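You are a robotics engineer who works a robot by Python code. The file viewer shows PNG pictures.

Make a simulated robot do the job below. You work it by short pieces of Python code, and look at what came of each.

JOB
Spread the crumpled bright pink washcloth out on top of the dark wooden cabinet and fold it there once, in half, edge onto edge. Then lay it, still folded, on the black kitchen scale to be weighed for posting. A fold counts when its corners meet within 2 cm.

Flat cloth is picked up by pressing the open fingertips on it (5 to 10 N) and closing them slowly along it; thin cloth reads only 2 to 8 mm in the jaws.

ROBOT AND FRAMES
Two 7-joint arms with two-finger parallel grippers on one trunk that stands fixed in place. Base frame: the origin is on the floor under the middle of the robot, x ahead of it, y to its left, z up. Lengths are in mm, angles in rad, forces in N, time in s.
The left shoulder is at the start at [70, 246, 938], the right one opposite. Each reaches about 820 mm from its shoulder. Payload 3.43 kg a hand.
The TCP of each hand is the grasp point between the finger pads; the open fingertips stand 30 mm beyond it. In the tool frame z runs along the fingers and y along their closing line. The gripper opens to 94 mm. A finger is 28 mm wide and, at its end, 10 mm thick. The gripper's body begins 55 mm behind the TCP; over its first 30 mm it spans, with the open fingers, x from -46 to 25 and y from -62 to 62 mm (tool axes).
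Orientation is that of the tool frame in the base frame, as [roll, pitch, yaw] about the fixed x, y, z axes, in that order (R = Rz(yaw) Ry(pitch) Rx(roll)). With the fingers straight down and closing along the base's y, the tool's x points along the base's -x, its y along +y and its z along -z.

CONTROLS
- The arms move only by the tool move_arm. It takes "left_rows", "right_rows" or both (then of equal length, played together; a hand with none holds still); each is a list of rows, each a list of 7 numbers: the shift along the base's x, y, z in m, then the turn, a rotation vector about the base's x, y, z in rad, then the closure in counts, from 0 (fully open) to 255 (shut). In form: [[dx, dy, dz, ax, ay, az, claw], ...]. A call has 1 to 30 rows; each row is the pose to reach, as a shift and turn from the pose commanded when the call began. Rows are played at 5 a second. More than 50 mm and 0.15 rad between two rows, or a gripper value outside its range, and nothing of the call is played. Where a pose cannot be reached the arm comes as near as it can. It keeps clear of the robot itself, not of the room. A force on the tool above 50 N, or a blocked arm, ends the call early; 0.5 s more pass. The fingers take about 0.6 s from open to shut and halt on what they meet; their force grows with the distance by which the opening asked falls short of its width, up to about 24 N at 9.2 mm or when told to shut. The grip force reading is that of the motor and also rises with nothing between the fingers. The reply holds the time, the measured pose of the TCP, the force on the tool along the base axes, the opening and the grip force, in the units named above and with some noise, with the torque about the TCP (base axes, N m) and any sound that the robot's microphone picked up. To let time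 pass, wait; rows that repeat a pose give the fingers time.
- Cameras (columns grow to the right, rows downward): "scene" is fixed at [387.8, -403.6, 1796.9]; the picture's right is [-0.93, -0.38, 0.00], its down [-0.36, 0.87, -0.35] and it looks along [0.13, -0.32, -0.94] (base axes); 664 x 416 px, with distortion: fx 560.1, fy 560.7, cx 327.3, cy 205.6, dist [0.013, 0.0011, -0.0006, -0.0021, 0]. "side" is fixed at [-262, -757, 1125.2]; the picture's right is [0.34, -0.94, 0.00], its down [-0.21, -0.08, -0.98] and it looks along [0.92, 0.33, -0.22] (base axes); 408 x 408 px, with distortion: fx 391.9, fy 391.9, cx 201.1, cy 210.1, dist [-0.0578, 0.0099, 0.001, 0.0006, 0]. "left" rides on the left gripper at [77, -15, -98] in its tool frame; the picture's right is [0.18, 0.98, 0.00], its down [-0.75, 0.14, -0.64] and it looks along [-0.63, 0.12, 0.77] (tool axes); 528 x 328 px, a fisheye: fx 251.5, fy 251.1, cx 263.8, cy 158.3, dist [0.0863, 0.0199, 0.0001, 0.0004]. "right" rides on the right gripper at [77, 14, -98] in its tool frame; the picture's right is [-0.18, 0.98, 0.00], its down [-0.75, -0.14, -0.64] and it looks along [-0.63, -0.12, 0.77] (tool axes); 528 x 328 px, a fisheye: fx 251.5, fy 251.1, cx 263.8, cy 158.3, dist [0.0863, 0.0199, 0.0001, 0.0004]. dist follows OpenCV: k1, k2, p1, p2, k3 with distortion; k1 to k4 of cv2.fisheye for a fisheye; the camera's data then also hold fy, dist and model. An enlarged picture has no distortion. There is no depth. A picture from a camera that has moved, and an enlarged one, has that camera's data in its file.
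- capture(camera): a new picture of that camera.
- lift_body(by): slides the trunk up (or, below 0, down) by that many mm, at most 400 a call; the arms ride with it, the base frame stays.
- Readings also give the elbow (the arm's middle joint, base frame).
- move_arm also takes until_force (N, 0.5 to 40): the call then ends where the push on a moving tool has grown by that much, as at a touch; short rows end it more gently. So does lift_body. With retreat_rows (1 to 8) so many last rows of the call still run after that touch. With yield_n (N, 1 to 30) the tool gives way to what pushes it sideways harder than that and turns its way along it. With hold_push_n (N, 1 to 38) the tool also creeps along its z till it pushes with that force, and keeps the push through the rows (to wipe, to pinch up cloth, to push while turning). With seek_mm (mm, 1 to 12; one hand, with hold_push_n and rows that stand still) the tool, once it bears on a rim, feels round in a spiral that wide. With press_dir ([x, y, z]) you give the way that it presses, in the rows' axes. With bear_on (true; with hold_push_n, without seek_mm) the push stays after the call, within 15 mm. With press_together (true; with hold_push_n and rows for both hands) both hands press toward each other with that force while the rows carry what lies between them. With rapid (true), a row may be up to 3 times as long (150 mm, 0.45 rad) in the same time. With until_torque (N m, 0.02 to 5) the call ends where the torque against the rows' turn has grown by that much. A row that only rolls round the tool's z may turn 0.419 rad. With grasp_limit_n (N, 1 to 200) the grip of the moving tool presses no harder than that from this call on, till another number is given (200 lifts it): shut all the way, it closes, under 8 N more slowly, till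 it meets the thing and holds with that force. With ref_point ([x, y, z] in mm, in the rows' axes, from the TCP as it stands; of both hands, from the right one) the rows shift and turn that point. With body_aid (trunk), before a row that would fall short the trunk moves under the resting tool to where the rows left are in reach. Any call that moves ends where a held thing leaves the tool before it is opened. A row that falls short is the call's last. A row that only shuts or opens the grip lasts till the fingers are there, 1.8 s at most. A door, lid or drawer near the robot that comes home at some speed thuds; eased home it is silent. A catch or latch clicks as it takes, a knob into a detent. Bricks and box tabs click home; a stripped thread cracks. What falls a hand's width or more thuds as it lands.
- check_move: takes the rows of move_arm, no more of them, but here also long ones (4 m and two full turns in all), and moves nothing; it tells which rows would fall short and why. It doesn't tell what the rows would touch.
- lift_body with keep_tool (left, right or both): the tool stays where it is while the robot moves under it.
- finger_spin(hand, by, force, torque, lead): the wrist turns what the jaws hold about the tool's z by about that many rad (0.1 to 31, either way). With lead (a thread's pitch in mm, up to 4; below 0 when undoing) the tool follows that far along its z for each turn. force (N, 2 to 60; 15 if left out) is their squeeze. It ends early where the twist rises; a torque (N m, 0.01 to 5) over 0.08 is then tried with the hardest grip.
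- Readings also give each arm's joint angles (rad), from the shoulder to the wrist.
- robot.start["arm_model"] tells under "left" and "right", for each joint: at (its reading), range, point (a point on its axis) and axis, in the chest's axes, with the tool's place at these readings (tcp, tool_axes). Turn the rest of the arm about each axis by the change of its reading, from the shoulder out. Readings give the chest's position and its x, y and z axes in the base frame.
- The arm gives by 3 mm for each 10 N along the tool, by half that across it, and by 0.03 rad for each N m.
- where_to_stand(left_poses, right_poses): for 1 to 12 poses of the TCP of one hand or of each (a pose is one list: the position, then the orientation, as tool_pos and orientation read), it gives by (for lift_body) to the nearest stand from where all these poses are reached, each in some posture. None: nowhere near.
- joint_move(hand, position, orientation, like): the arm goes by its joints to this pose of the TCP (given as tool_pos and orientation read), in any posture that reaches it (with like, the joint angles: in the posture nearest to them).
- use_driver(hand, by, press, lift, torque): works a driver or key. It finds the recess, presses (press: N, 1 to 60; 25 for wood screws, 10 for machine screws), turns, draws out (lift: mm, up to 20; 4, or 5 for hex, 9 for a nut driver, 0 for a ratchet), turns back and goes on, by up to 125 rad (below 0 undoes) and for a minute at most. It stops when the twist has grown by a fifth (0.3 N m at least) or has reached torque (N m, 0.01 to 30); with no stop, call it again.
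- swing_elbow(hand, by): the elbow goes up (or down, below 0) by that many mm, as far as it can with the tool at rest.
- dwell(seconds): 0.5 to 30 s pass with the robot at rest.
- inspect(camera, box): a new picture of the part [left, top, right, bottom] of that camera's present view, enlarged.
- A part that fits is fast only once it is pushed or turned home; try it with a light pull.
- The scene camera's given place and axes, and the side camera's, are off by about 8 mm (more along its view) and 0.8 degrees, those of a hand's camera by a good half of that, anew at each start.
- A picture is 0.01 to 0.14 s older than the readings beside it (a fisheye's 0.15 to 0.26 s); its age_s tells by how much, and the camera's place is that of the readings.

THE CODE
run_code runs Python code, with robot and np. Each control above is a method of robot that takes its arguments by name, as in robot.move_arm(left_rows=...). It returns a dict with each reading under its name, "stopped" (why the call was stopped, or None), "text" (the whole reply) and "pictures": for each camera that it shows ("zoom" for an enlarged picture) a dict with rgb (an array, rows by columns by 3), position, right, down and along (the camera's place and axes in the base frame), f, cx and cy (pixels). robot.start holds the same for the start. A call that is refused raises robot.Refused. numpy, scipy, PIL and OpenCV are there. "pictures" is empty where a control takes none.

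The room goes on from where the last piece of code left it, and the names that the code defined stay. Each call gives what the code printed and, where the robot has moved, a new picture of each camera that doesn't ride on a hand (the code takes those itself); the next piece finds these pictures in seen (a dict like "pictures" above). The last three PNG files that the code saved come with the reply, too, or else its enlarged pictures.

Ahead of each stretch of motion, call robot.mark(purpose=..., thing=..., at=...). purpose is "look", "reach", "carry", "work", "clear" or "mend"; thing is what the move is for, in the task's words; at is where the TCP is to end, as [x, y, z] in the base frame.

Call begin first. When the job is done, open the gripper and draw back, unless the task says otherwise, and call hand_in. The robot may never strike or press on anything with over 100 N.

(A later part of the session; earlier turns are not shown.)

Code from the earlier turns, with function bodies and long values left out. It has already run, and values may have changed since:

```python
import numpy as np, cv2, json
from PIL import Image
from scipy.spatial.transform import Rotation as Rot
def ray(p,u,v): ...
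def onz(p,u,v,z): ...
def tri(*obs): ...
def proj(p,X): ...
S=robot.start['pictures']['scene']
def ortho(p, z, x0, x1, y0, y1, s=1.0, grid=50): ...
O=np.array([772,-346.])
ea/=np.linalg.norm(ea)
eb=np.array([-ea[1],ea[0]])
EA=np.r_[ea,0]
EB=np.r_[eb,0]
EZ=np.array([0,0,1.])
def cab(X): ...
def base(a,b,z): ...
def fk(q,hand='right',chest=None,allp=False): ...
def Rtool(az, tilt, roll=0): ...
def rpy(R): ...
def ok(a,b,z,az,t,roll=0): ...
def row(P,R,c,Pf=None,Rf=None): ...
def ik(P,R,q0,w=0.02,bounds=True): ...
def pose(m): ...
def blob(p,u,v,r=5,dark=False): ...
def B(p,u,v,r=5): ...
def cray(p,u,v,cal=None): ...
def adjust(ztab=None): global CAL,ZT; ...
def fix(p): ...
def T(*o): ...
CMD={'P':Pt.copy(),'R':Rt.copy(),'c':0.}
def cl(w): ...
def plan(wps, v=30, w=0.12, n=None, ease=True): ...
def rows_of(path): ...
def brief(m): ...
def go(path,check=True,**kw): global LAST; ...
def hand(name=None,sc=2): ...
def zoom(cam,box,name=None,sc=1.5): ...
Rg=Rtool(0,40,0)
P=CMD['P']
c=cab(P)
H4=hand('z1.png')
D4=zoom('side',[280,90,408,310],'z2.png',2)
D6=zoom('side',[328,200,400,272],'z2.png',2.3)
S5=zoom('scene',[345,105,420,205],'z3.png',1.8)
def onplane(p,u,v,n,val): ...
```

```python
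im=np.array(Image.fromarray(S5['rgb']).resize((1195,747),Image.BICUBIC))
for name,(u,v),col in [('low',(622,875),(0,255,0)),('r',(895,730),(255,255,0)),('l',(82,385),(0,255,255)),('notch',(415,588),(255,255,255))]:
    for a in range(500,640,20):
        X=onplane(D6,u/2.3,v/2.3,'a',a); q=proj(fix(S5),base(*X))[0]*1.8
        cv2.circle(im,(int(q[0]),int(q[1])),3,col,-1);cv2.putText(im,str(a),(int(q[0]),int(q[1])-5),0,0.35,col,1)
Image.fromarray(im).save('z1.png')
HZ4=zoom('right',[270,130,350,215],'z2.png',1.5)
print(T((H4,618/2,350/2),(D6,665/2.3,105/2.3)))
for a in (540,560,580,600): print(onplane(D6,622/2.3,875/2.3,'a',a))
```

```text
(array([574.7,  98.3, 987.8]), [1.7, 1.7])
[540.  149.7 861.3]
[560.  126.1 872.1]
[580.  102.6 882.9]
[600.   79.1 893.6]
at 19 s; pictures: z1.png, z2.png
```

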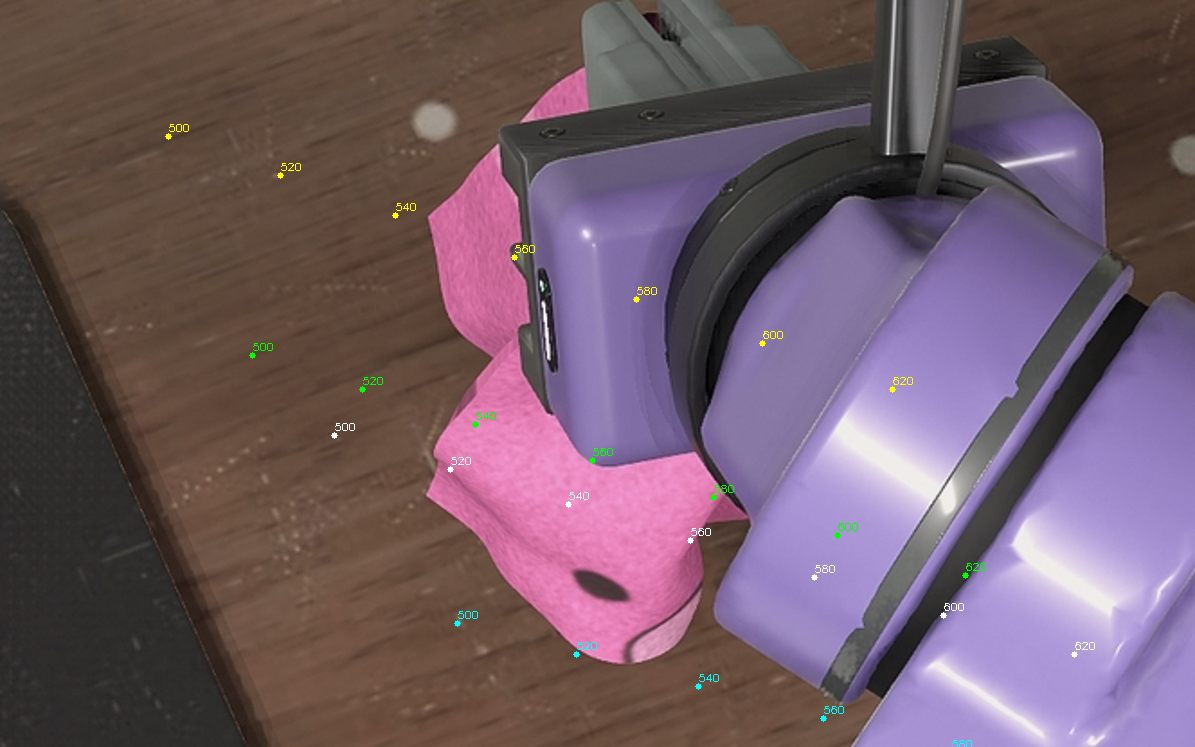

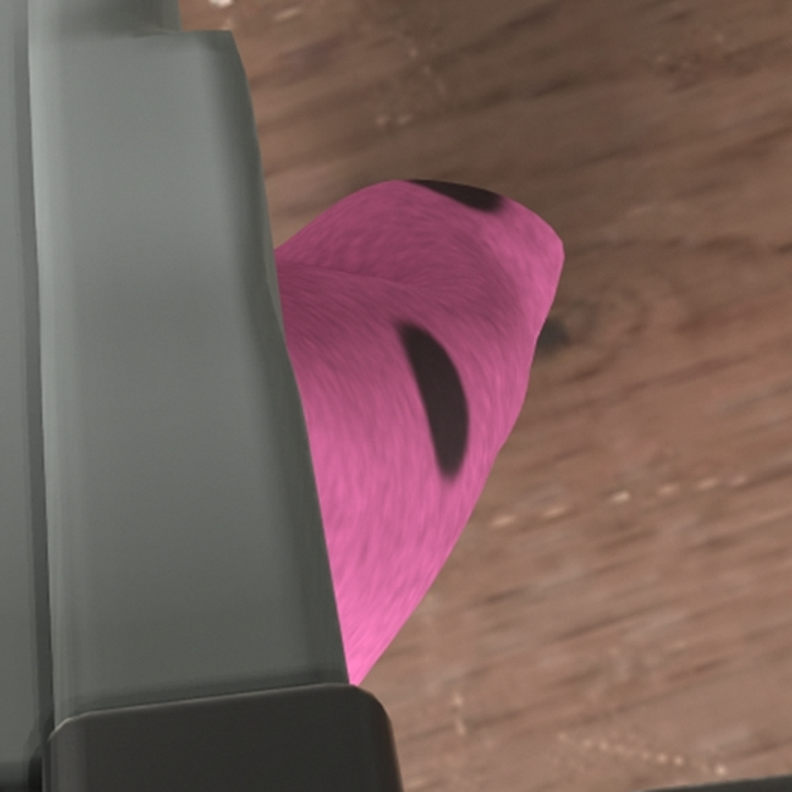

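```python
robot.mark(purpose='work',thing='spread the pink washcloth on the cabinet',at=[float(x) for x in base(715,140,836)])
wps=[(base(478,110,1025),Rtool(5,47,0),255),(base(520,116,988),Rtool(7,47,0),255),(base(575,123,942),Rtool(10,48,0),255),(base(630,130,892),Rtool(14,49,0),255),(base(680,136,852),Rtool(18,50,0),255),(base(715,140,837),Rtool(20,50,0),255)]
m=go(plan(wps,v=18))
H5=hand('z1.png'); D4=zoom('side',[300,200,408,340],'z2.png',2); S4=zoom('scene',[335,110,505,250],'z3.png',1.7)
```

```text
t 23.6 tcp [716.5 138.6 837.4] tilt 50.0 F(a,b,z) [-0.5 -0.8  1.2] w 4.1 gf 19.8 q [2.058, 0.836, -1.21, 0.738, -2.093, 0.642, -0.703] chest 937.6 stopped None
["right joints allow a turn about the tool's z of: [3.665, -2.618]"]
at 24 s; pictures: scene, side, z1.png, z2.png, z3.png
```

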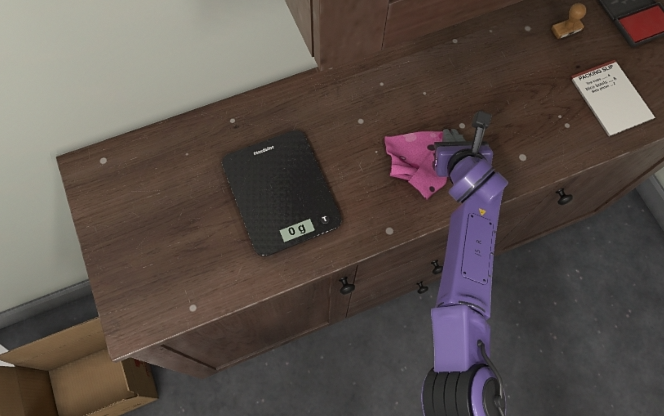

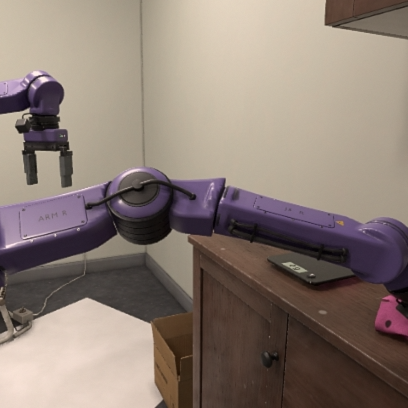

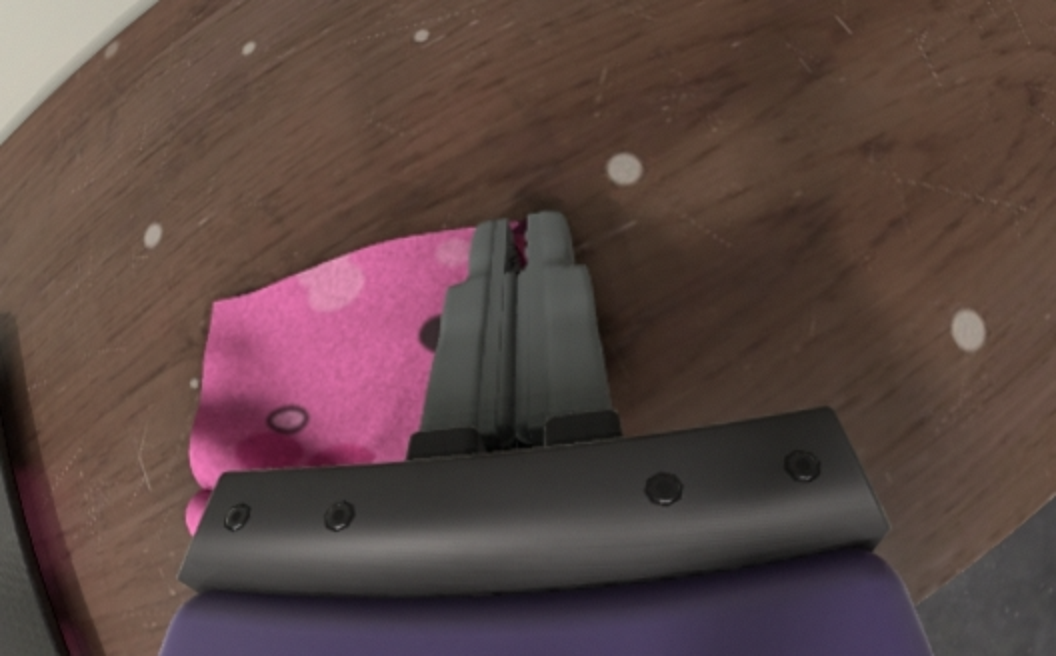

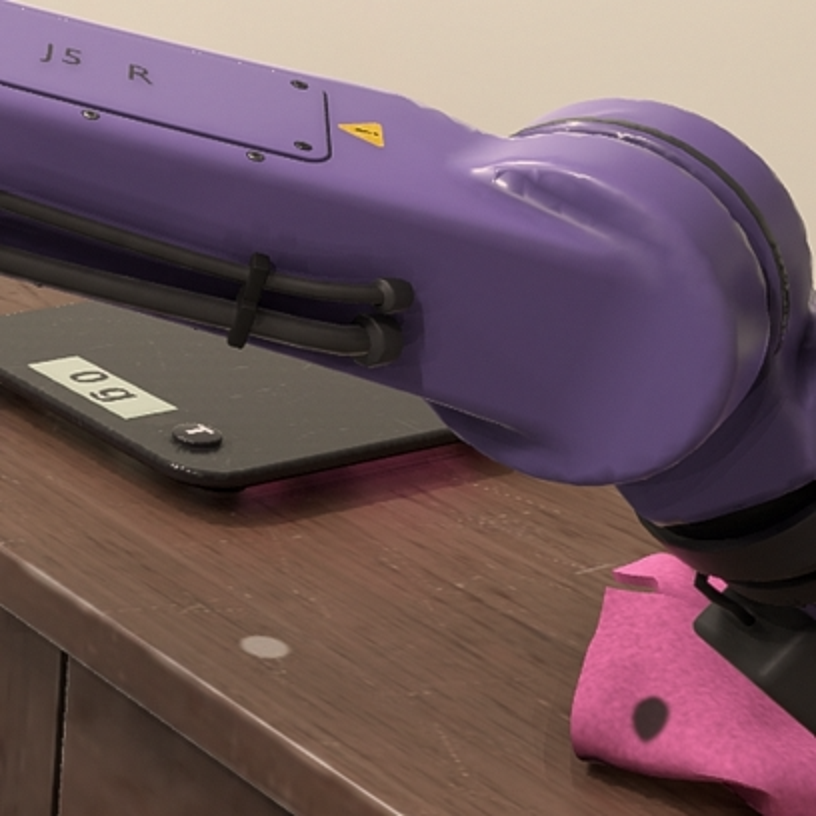

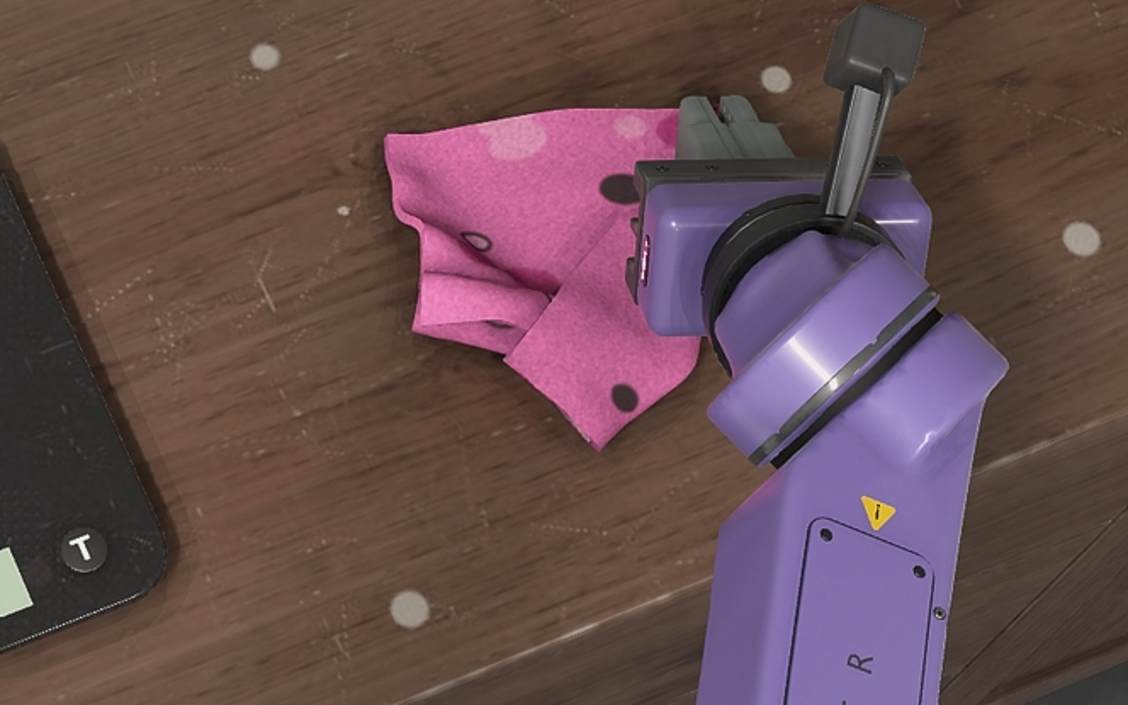

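```python
S4=zoom('scene',[378,122,468,205],'z1.png',2.2); D4=zoom('side',[360,285,408,350],'z2.png',2); HZ=zoom('right',[80,100,250,270],'z3.png',1.7)
for u,v in [(387,135),(414,330),(504,359),(598,450),(552,296),(680,110)]:
    pass
```

```text
at 24 s; pictures: z1.png, z2.png, z3.png
```

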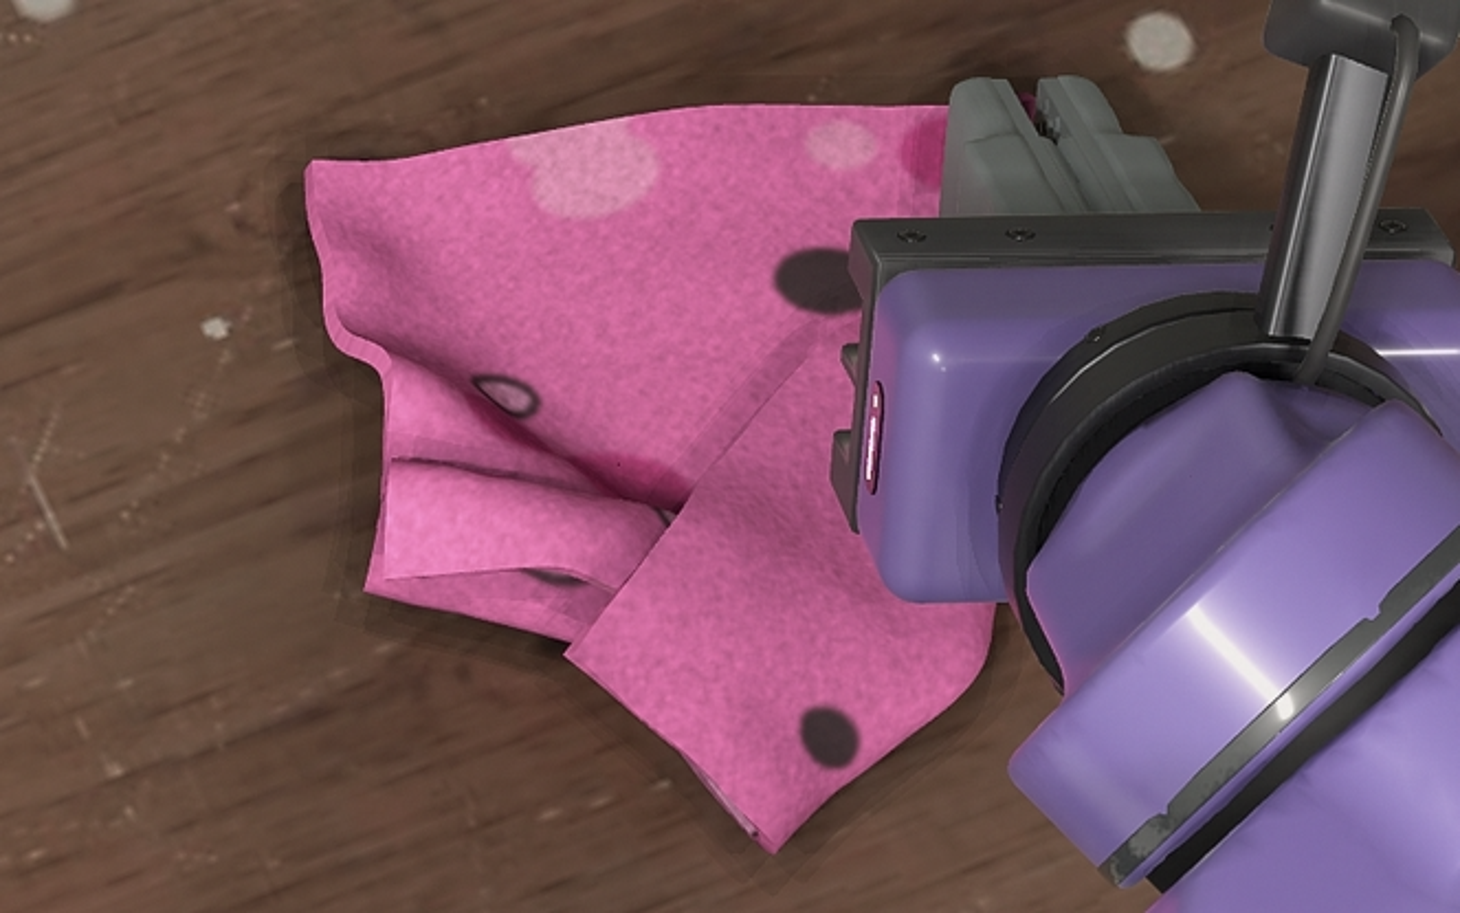

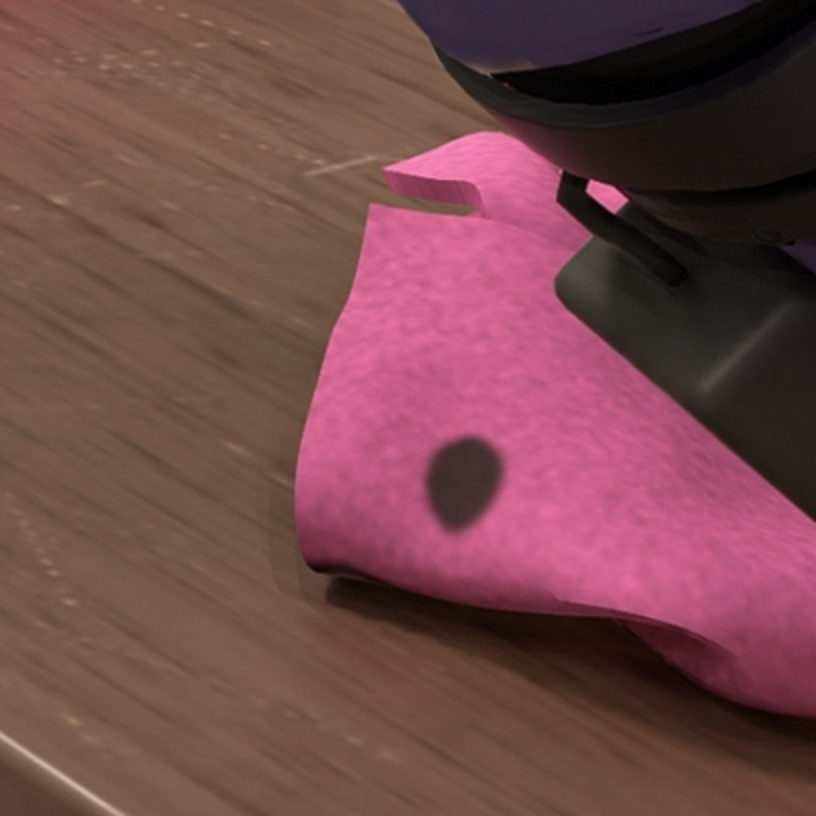

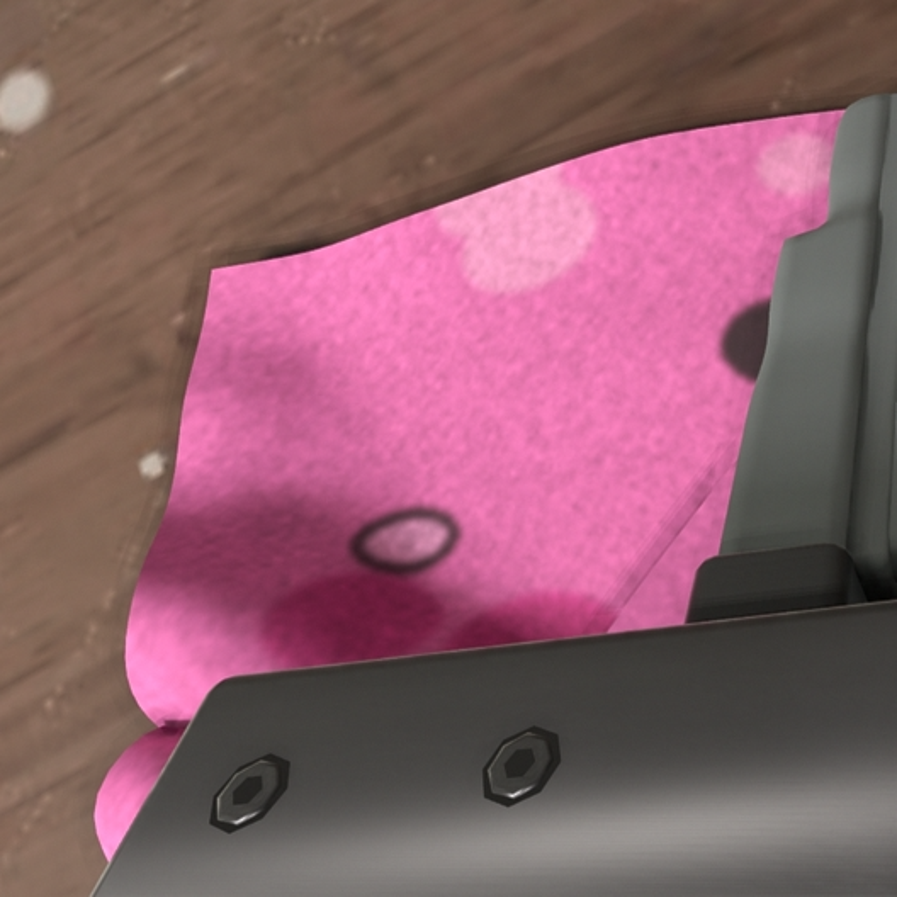

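```python
robot.mark(purpose='clear',thing='pink washcloth',at=[float(x) for x in base(705,75,935)])
R_=Rtool(20,50,0)
path=plan([(base(722,137,838),R_,cl(40))],n=3,ease=False)
sv=dict(CMD);CMD.update(P=path[-1][0],R=path[-1][1],c=path[-1][2])
path+=plan([(base(726,125,880),R_,cl(70)),(base(705,75,935),Rtool(15,48,0),cl(80))],v=25);CMD.update(sv)
m=go(path)
H6=hand('z1.png'); D4=zoom('side',[340,260,408,350],'z2.png',2); S4=zoom('scene',[370,110,490,215],'z3.png',2)
```

```text
t 26.5 tcp [706.8  77.3 934.2] tilt 48.2 F(a,b,z) [-0.4 -0.  -0.2] w 79.9 gf 0.1 q [2.445, 0.586, -1.395, 1.117, -2.166, 0.771, -0.993] chest 938.7 stopped None
["right joints allow a turn about the tool's z of: [4.014, -2.269]"]
at 27 s; pictures: scene, side, z1.png, z2.png, z3.png
```

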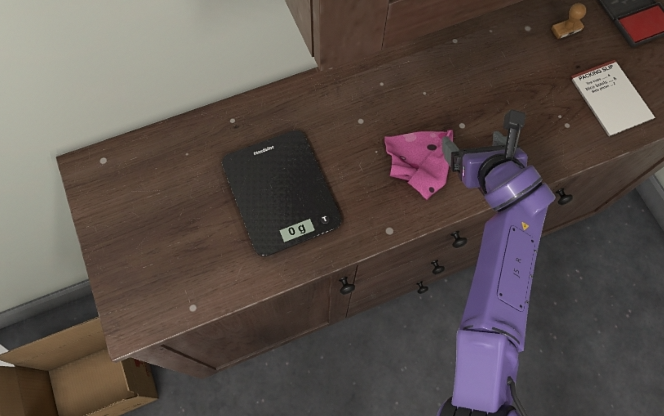

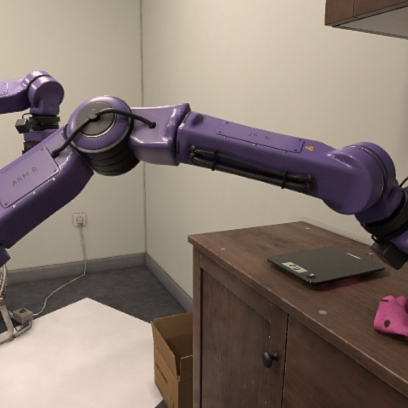

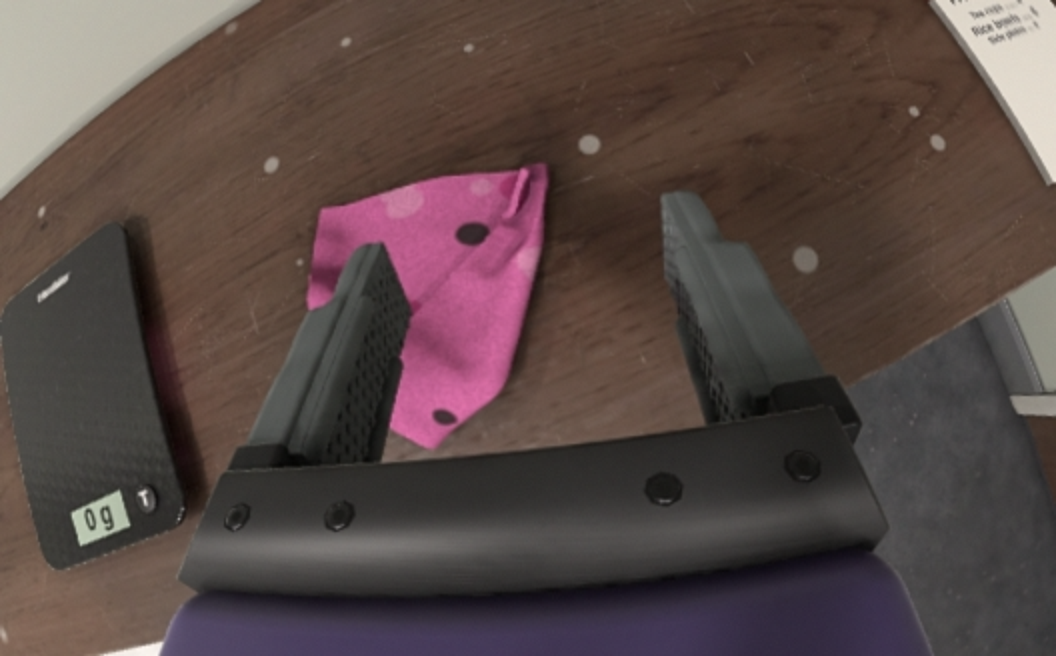

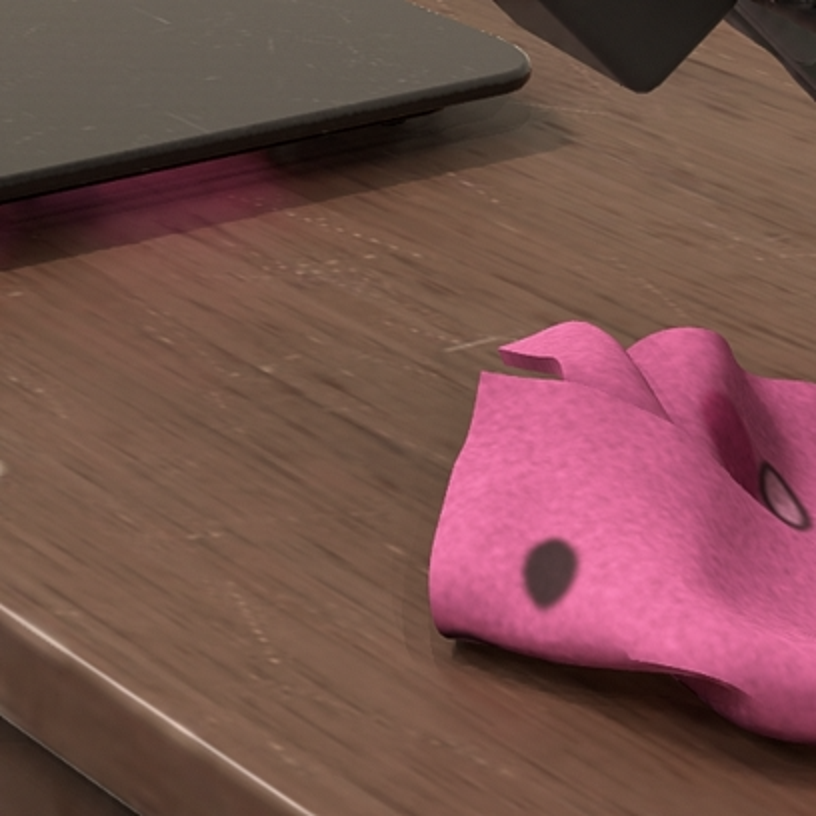

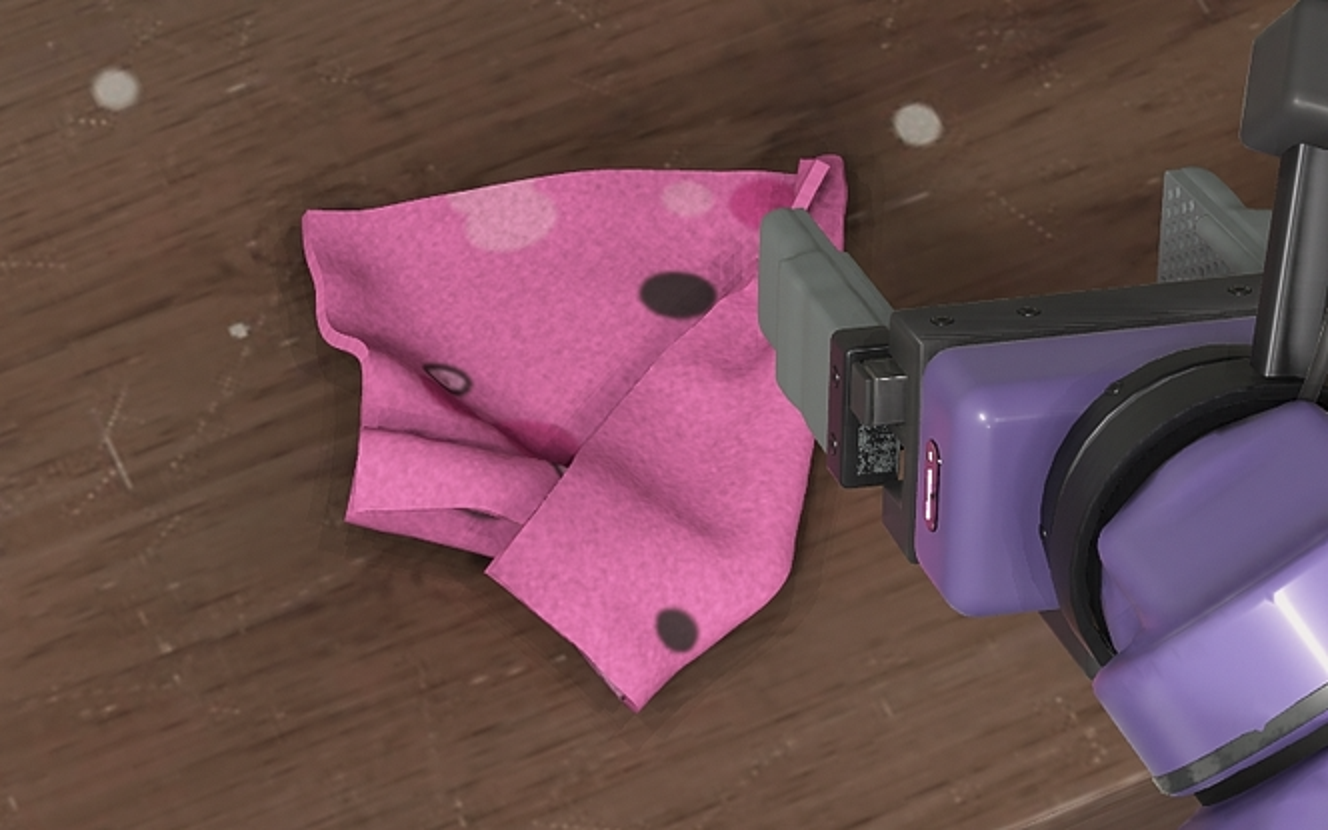

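```python
HZ=zoom('right',[145,72,285,232],'z1.png',2.2); HZ2=zoom('right',[225,72,285,142],'z2.png',1.8)
print('flap corner',T((S4,487/2,572/2),(D4,482/2,373/2)))
print('ridge tip',T((S4,352/2,512/2),(D4,500/2,350/2)))
print('dot',T((S4,678/2,630/2),(D4,550/2,572/2)),T((H6,445/2,416/2),(D4,550/2,572/2)))
print('ring',T((S4,448/2,378/2),(D4,785/2,495/2)))
for n,(u,v,z) in dict(BL=(306,211,802),BR=(843,157,805),FL=(346,520,802),F=(640,712,815),R=(793,570,810),pinkdot=(760,203,802)).items(): print(n,onplane(S4,u/2,v/2,'z',z))
def orth(p,z,a0,a1,b0,b1,s=4,grid=20):
    p=fix(p);W=int((a1-a0)*s);H=int((b1-b0)*s)
    A,Bm=np.meshgrid(a0+np.arange(W)/s,b1-np.arange(H)/s)
    X=np.c_[O+A.reshape(-1,1)*ea+Bm.reshape(-1,1)*eb,np.full(A.size,z)]
    uv=proj(p,X).reshape(H,W,2).astype(np.float32)
    im=np.ascontiguousarray(cv2.remap(p['rgb'],uv[...,0],uv[...,1],cv2.INTER_CUBIC));ov=im.copy()
    for a in range(int(np.ceil(a0/grid))*grid,int(a1),grid):
        u=int((a-a0)*s);cv2.line(ov,(u,0),(u,H),(255,255,0),1)
    for b in range(int(np.ceil(b0/grid))*grid,int(b1),grid):
        v=int((b1-b)*s);cv2.line(ov,(0,v),(W,v),(255,255,0),1)
    im=cv2.addWeighted(im,.8,ov,.2,0)
    for a in range(int(np.ceil(a0/grid))*grid,int(a1),grid): cv2.putText(im,str(a),(int((a-a0)*s)+2,12),0,.4,(255,255,0),1)
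    for b in range(int(np.ceil(b0/grid))*grid,int(b1),grid): cv2.putText(im,str(b),(2,int((b1-b)*s)-2),0,.4,(255,255,0),1)
    return im
Image.fromarray(orth(S4,805,540,780,0,220)).save('z3.png')
```

```text
flap corner (array([602.9,  94.4, 831.8]), [0.1, 0.1])
ridge tip (array([582.1, 123.9, 821.7]), [0.2, 0.2])
dot (array([643.1,  68.6, 817.1]), [0.3, 0.3]) (array([641.6,  70.3, 815.8]), [0.2, 0.2])
ring (array([623.7, 154.6, 804.1]), [0.2, 0.2])
BL [609.9 210.6 802. ]
BR [740.9 173.6 805. ]
FL [585.2 129.5 802. ]
F [626.6  53.7 815. ]
R [678.2  74.9 810. ]
pinkdot [717.1 170.8 802. ]
at 27 s; pictures: z1.png, z2.png, z3.png
```

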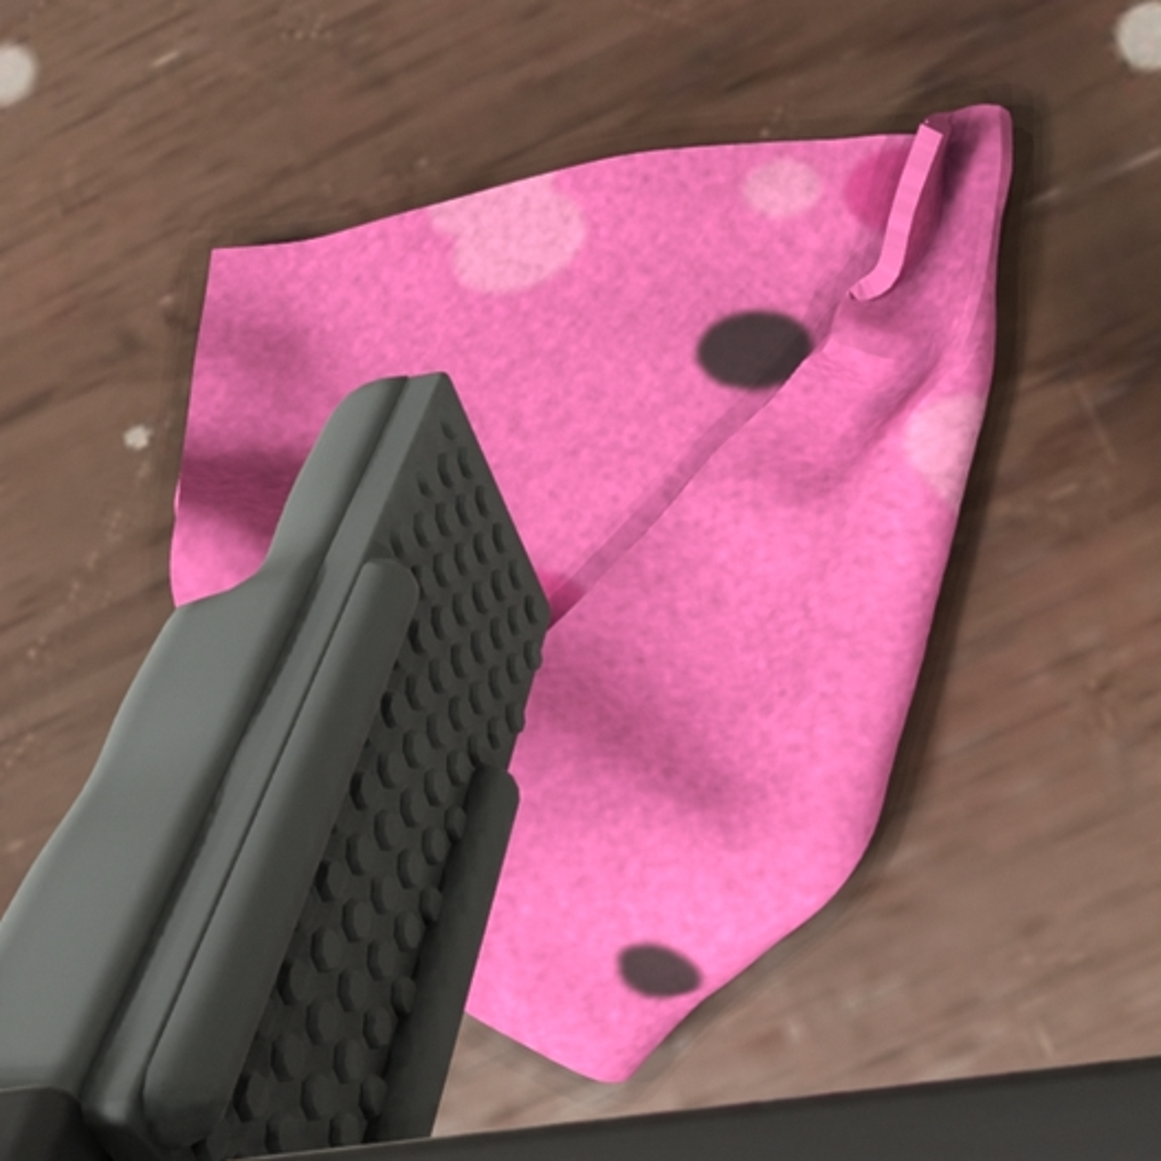

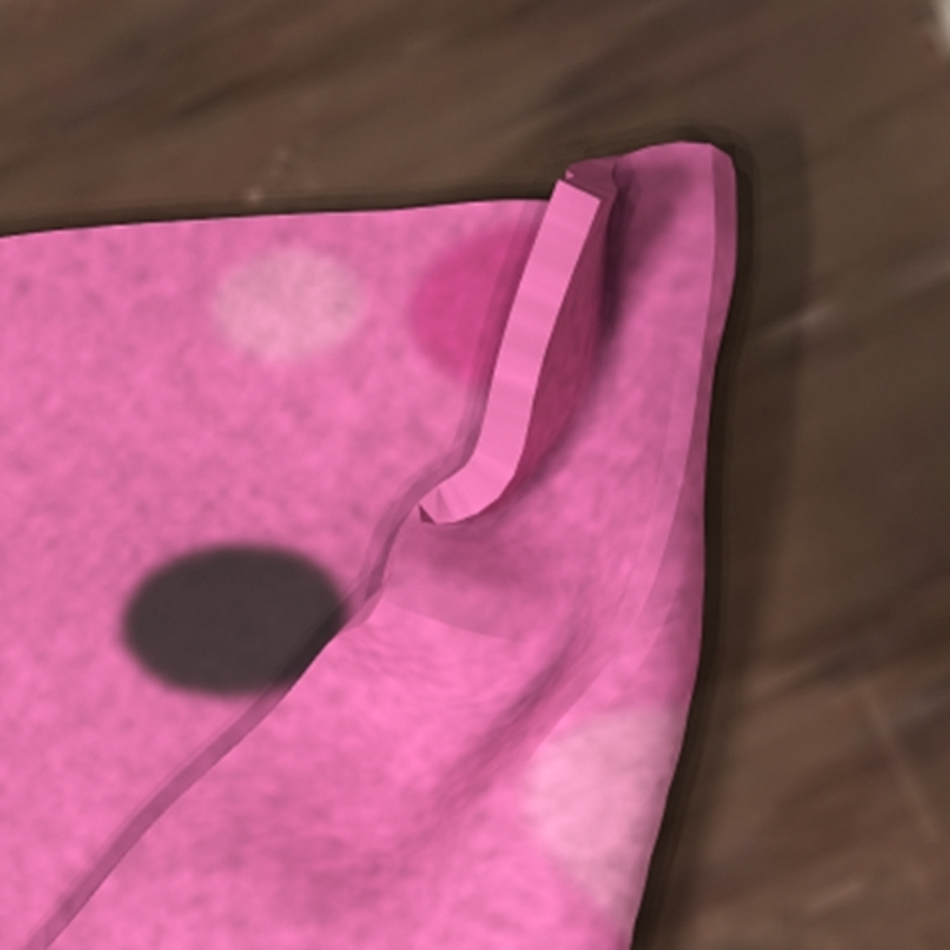

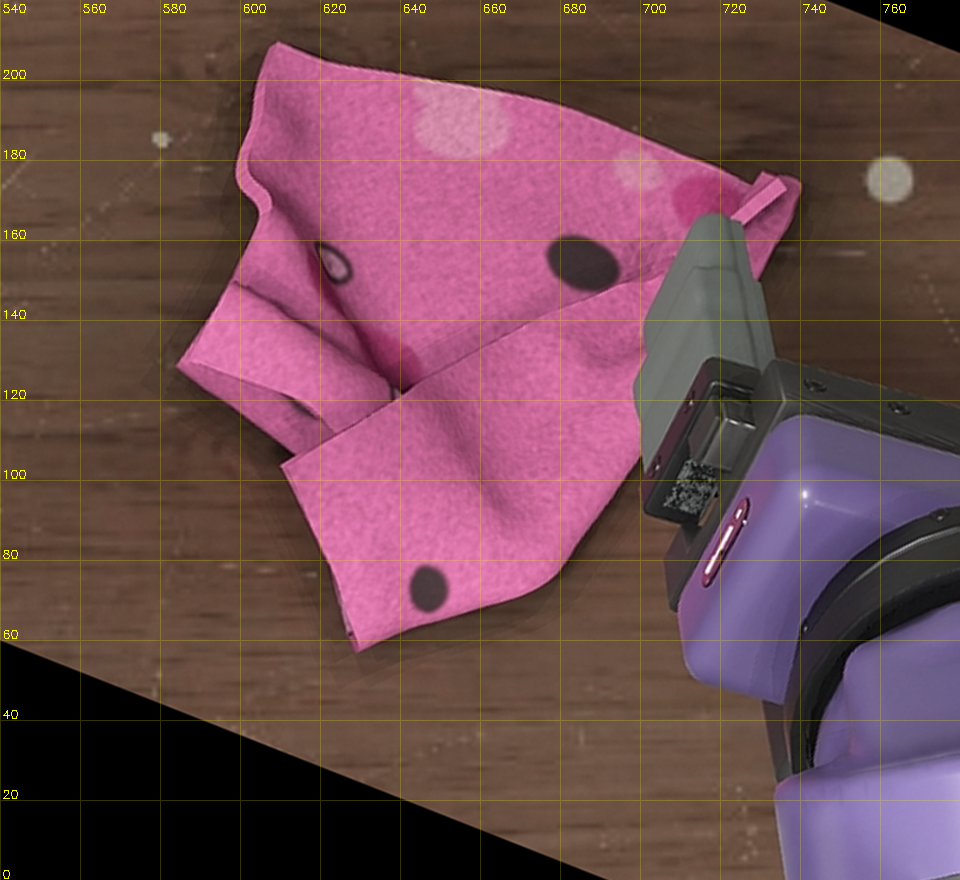

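```python
CB=np.stack([EA,EB,EZ],1)
def Rlean(az,tilt,lean):
    h=np.cos(np.radians(az))*EB+np.sin(np.radians(az))*EA
    return Rot.from_rotvec(h*np.radians(lean)).as_matrix()@Rtool(az,tilt)
def tipw(a,b,z,R,c): return (base(a,b,z)-30*R[:,2],R,c)
def lowpts(P,R,w):
    pts={'tipL':[[x,-(w/2+t),30] for x in(-14,14) for t in(0,10)],'tipR':[[x,w/2+t,30] for x in(-14,14) for t in(0,10)],
     'body':[[x,y,z] for x in(-25,25) for y in(-62,62) for z in(-55,-85)]+[[-46,y,z] for y in(-30,30) for z in(-55,-85)],'cam':[[77+x,14+y,-105+z] for x in(-22,22) for y in(-22,22) for z in(-22,22)]}
    out={}
    for k,v in pts.items():
        X=np.array([cab(P+R@np.array(p,float)) for p in v]); out[k]=X[X[:,2].argmin()].round().tolist()
    return out
def sim(path,q=None,every=3):
    q=np.array(LAST['right_joint angles']) if q is None else q
    for i,(P,R,c) in enumerate(path):
        qn,e=ik(P,R,q);dq=np.abs(qn-q).max();q=qn
        if i%every==0 or i==len(path)-1: print(i,cab(P),q.round(2),'dq',round(dq,2),'e',round(e,1),{k:v[2] for k,v in lowpts(P,R,94-c/255*94).items()})
    return q
Rs=Rlean(15,28,-45);print((CB.T@Rs).round(2))
p1=plan([tipw(600,100,885,Rlean(15,32,-32),cl(40)),tipw(593,97,843,Rs,cl(30)),tipw(623,88,824,Rs,cl(30))],v=20,w=0.1)
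q=sim(p1);print(lowpts(*p1[-1][:2],30))
sv=dict(CMD);CMD.update(P=p1[-1][0],R=p1[-1][1],c=255)
p2=plan([tipw(640,78,858,Rlean(22,28,-25),255),tipw(675,58,866,Rlean(34,28,5),255),tipw(708,38,842,Rlean(46,28,32),255),tipw(735,22,815,Rlean(54,28,48),255)],v=15,w=0.09)
sim(p2,q);print(lowpts(*p2[-1][:2],4));CMD.update(sv)
print(robot.check_move(right_rows=rows_of(p1[::2]+p2[::2]))['text'])
for u,v in [(459,240),(437,267),(347,286),(563,197)]: print('knob',onplane(S,u,v,'b',-15))
```

```text
[[-0.09  0.68  0.72]
 [ 0.94 -0.18  0.29]
 [ 0.33  0.71 -0.62]]
0 [686.7  77.2 934.7] [ 2.41  0.56 -1.36  1.11 -2.27  0.76 -0.9 ] dq 0.1 e 0.0 {'tipL': 901.0, 'tipR': 906.0, 'body': 938.0, 'cam': 1031.0}
3 [625.1  84.4 926.9] [ 2.28  0.43 -1.27  1.09 -2.69  0.78 -0.54] dq 0.16 e 0.0 {'tipL': 885.0, 'tipR': 905.0, 'body': 930.0, 'cam': 1020.0}
6 [582.9  88.1 906.6] [ 2.01  0.36 -1.35  0.94 -2.86  1.03 -0.44] dq 0.11 e 0.0 {'tipL': 863.0, 'tipR': 889.0, 'body': 902.0, 'cam': 987.0}
9 [573.6  87.5 856.1] [ 1.74  0.35 -1.45  0.85 -2.86  1.14 -0.39] dq 0.05 e 0.0 {'tipL': 815.0, 'tipR': 843.0, 'body': 838.0, 'cam': 920.0}
11 [601.3  79.2 842.7] [ 1.73  0.36 -1.44  0.93 -2.8   1.05 -0.41] dq 0.05 e 0.0 {'tipL': 802.0, 'tipR': 830.0, 'body': 825.0, 'cam': 907.0}
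{'tipL': [607.0, 79.0, 802.0], 'tipR': [634.0, 72.0, 830.0], 'body': [521.0, 51.0, 825.0], 'cam': [531.0, 108.0, 907.0]}
0 [604.5  78.  850.9] [ 1.75  0.37 -1.45  0.92 -2.76  1.07 -0.44] dq 0.04 e 0.0 {'tipL': 820.0, 'tipR': 826.0, 'body': 837.0, 'cam': 919.0}
3 [617.7  72.2 876.1] [ 1.85  0.43 -1.51  0.91 -2.64  1.18 -0.51] dq 0.04 e 0.0 {'tipL': 842.0, 'tipR': 848.0, 'body': 876.0, 'cam': 958.0}
6 [636.7  63.  886.9] [ 1.93  0.48 -1.55  0.94 -2.47  1.25 -0.55] dq 0.06 e 0.0 {'tipL': 852.0, 'tipR': 855.0, 'body': 904.0, 'cam': 980.0}
9 [660.9  49.9 892. ] [ 2.01  0.54 -1.59  1.01 -2.26  1.31 -0.59] dq 0.07 e 0.0 {'tipL': 859.0, 'tipR': 859.0, 'body': 918.0, 'cam': 991.0}
12 [683.6  35.5 886.7] [ 2.05  0.56 -1.61  1.15 -2.01  1.32 -0.64] dq 0.09 e 0.0 {'tipL': 855.0, 'tipR': 852.0, 'body': 904.0, 'cam': 973.0}
15 [704.2  20.6 867.6] [ 2.06  0.59 -1.59  1.29 -1.75  1.32 -0.71] dq 0.08 e 0.0 {'tipL': 839.0, 'tipR': 834.0, 'body': 869.0, 'cam': 936.0}
18 [723.9   6.2 846.9] [ 2.05  0.63 -1.54  1.41 -1.5   1.33 -0.8 ] dq 0.08 e 0.0 {'tipL': 822.0, 'tipR': 816.0, 'body': 833.0, 'cam': 897.0}
20 [735.2  -2.2 832.7] [ 2.05  0.66 -1.5   1.46 -1.38  1.34 -0.85] dq 0.06 e 0.0 {'tipL': 811.0, 'tipR': 803.0, 'body': 811.0, 'cam': 872.0}
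{'tipL': [721.0, 20.0, 812.0], 'tipR': [727.0, 12.0, 802.0], 'body': [737.0, -86.0, 811.0], 'cam': [800.0, -76.0, 872.0]}
every row is in reach
knob [689.7 -15.  692.2]
knob [683.7 -15.  475. ]
knob [441.2 -15.  670.9]
knob [923.5 -15.  715.4]
at 27 s; pictures: scene, side
```

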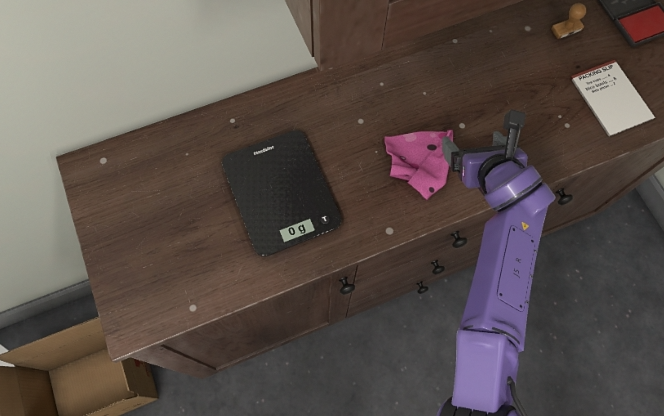

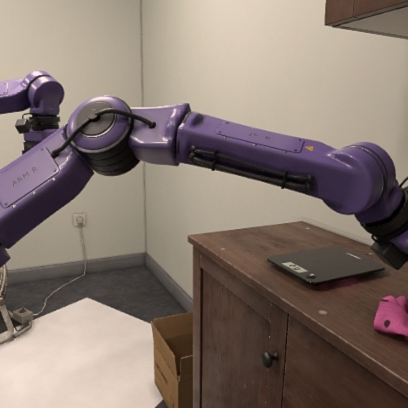

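```python
tgt=tipw(623,88,824,Rs,cl(30))
robot.mark(purpose='reach',thing='flapped-over corner of the pink washcloth',at=[float(x) for x in tgt[0]])
m=go(plan([tipw(603,100,885,Rlean(15,32,-32),cl(40)),tipw(596,96,842,Rs,cl(30))],v=18,w=0.08))
H7=hand('z1.png'); D4=zoom('side',[330,250,408,340],'z2.png',2)
print(cab(m['right_elbow']))
print(proj(fix(H7),base(603,94,832))*2)
```

```text
t 29.8 tcp [573.9  86.3 861.6] tilt 51.5 F(a,b,z) [-0.7  1.   0.3] w 30.4 gf 0.1 q [1.573, 0.316, -1.726, 0.904, -2.501, 1.253, -0.565] chest 940.6 stopped None
["right joints allow a turn about the tool's z of: [3.665, -2.618]"]
[ 324.1 -289.6  947.3]
[[518.47857323 255.29289785]]
at 30 s; pictures: scene, side, z1.png, z2.png
```

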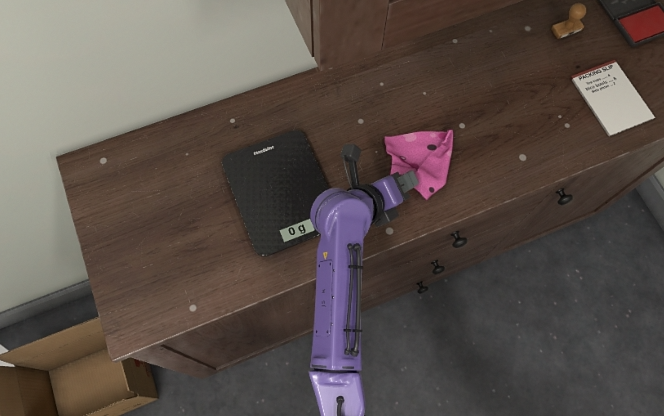

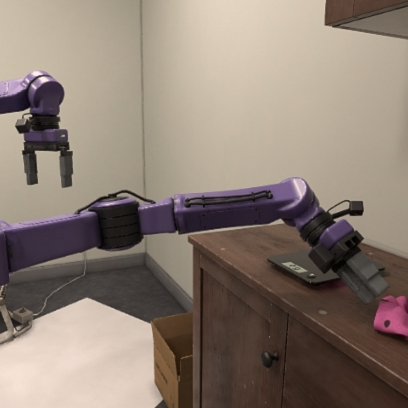

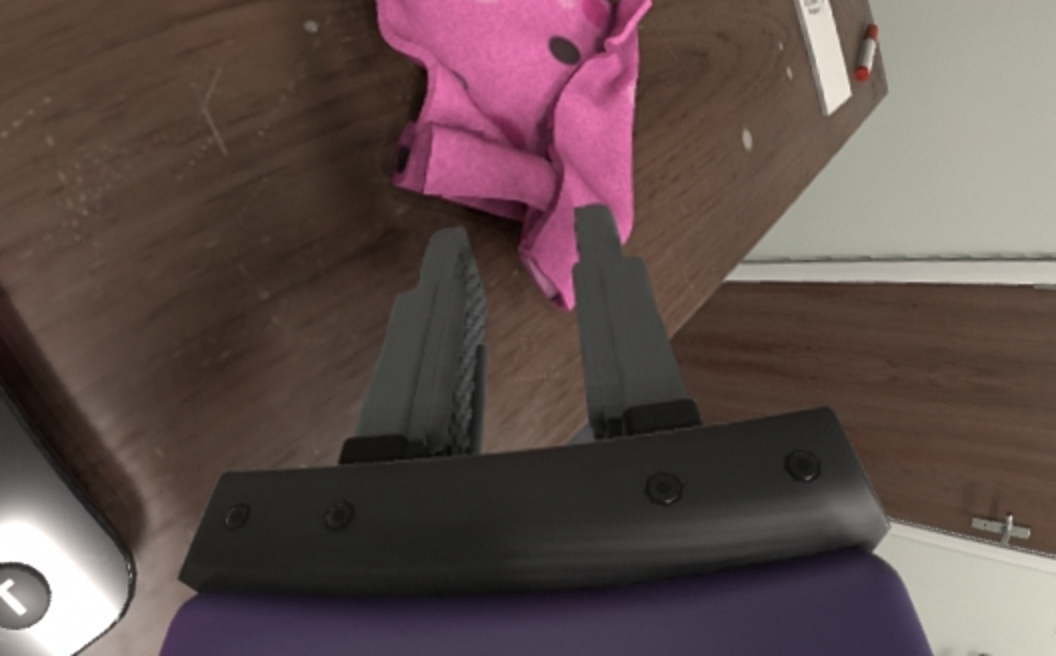

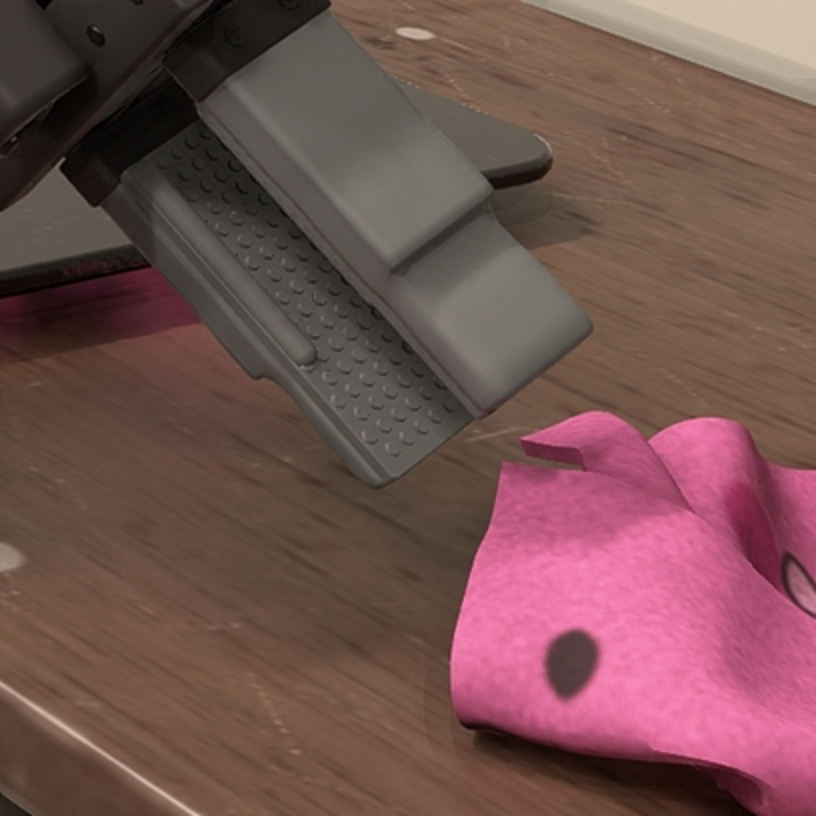

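```python
HZ7=zoom('right',[180,0,330,160],'z1.png',2)
print(T((H7,520/2,252/2),(D4,503/2,463/2)))
t=tipw(623,89,825,Rs,cl(30))
path=plan([t],n=4)+[(t[0],Rs,cl(15)),(t[0],Rs,255),(t[0],Rs,255)]
m=go(path)
H8=hand('z2.png'); D4=zoom('side',[330,250,408,340],'z3.png',2)
```

```text
(array([603.5,  94.5, 832.3]), [0.4, 0.4])
t 36.9 tcp [603.7  79.2 843.4] tilt 51.5 F(a,b,z) [-0.2  0.1  0.7] w 3.4 gf 24.3 q [1.552, 0.33, -1.688, 0.97, -2.447, 1.164, -0.59] chest 940.6 stopped None
["right joints allow a turn about the tool's z of: [3.665, -2.618]"]
at 37 s; pictures: scene, side, z1.png, z2.png, z3.png
```

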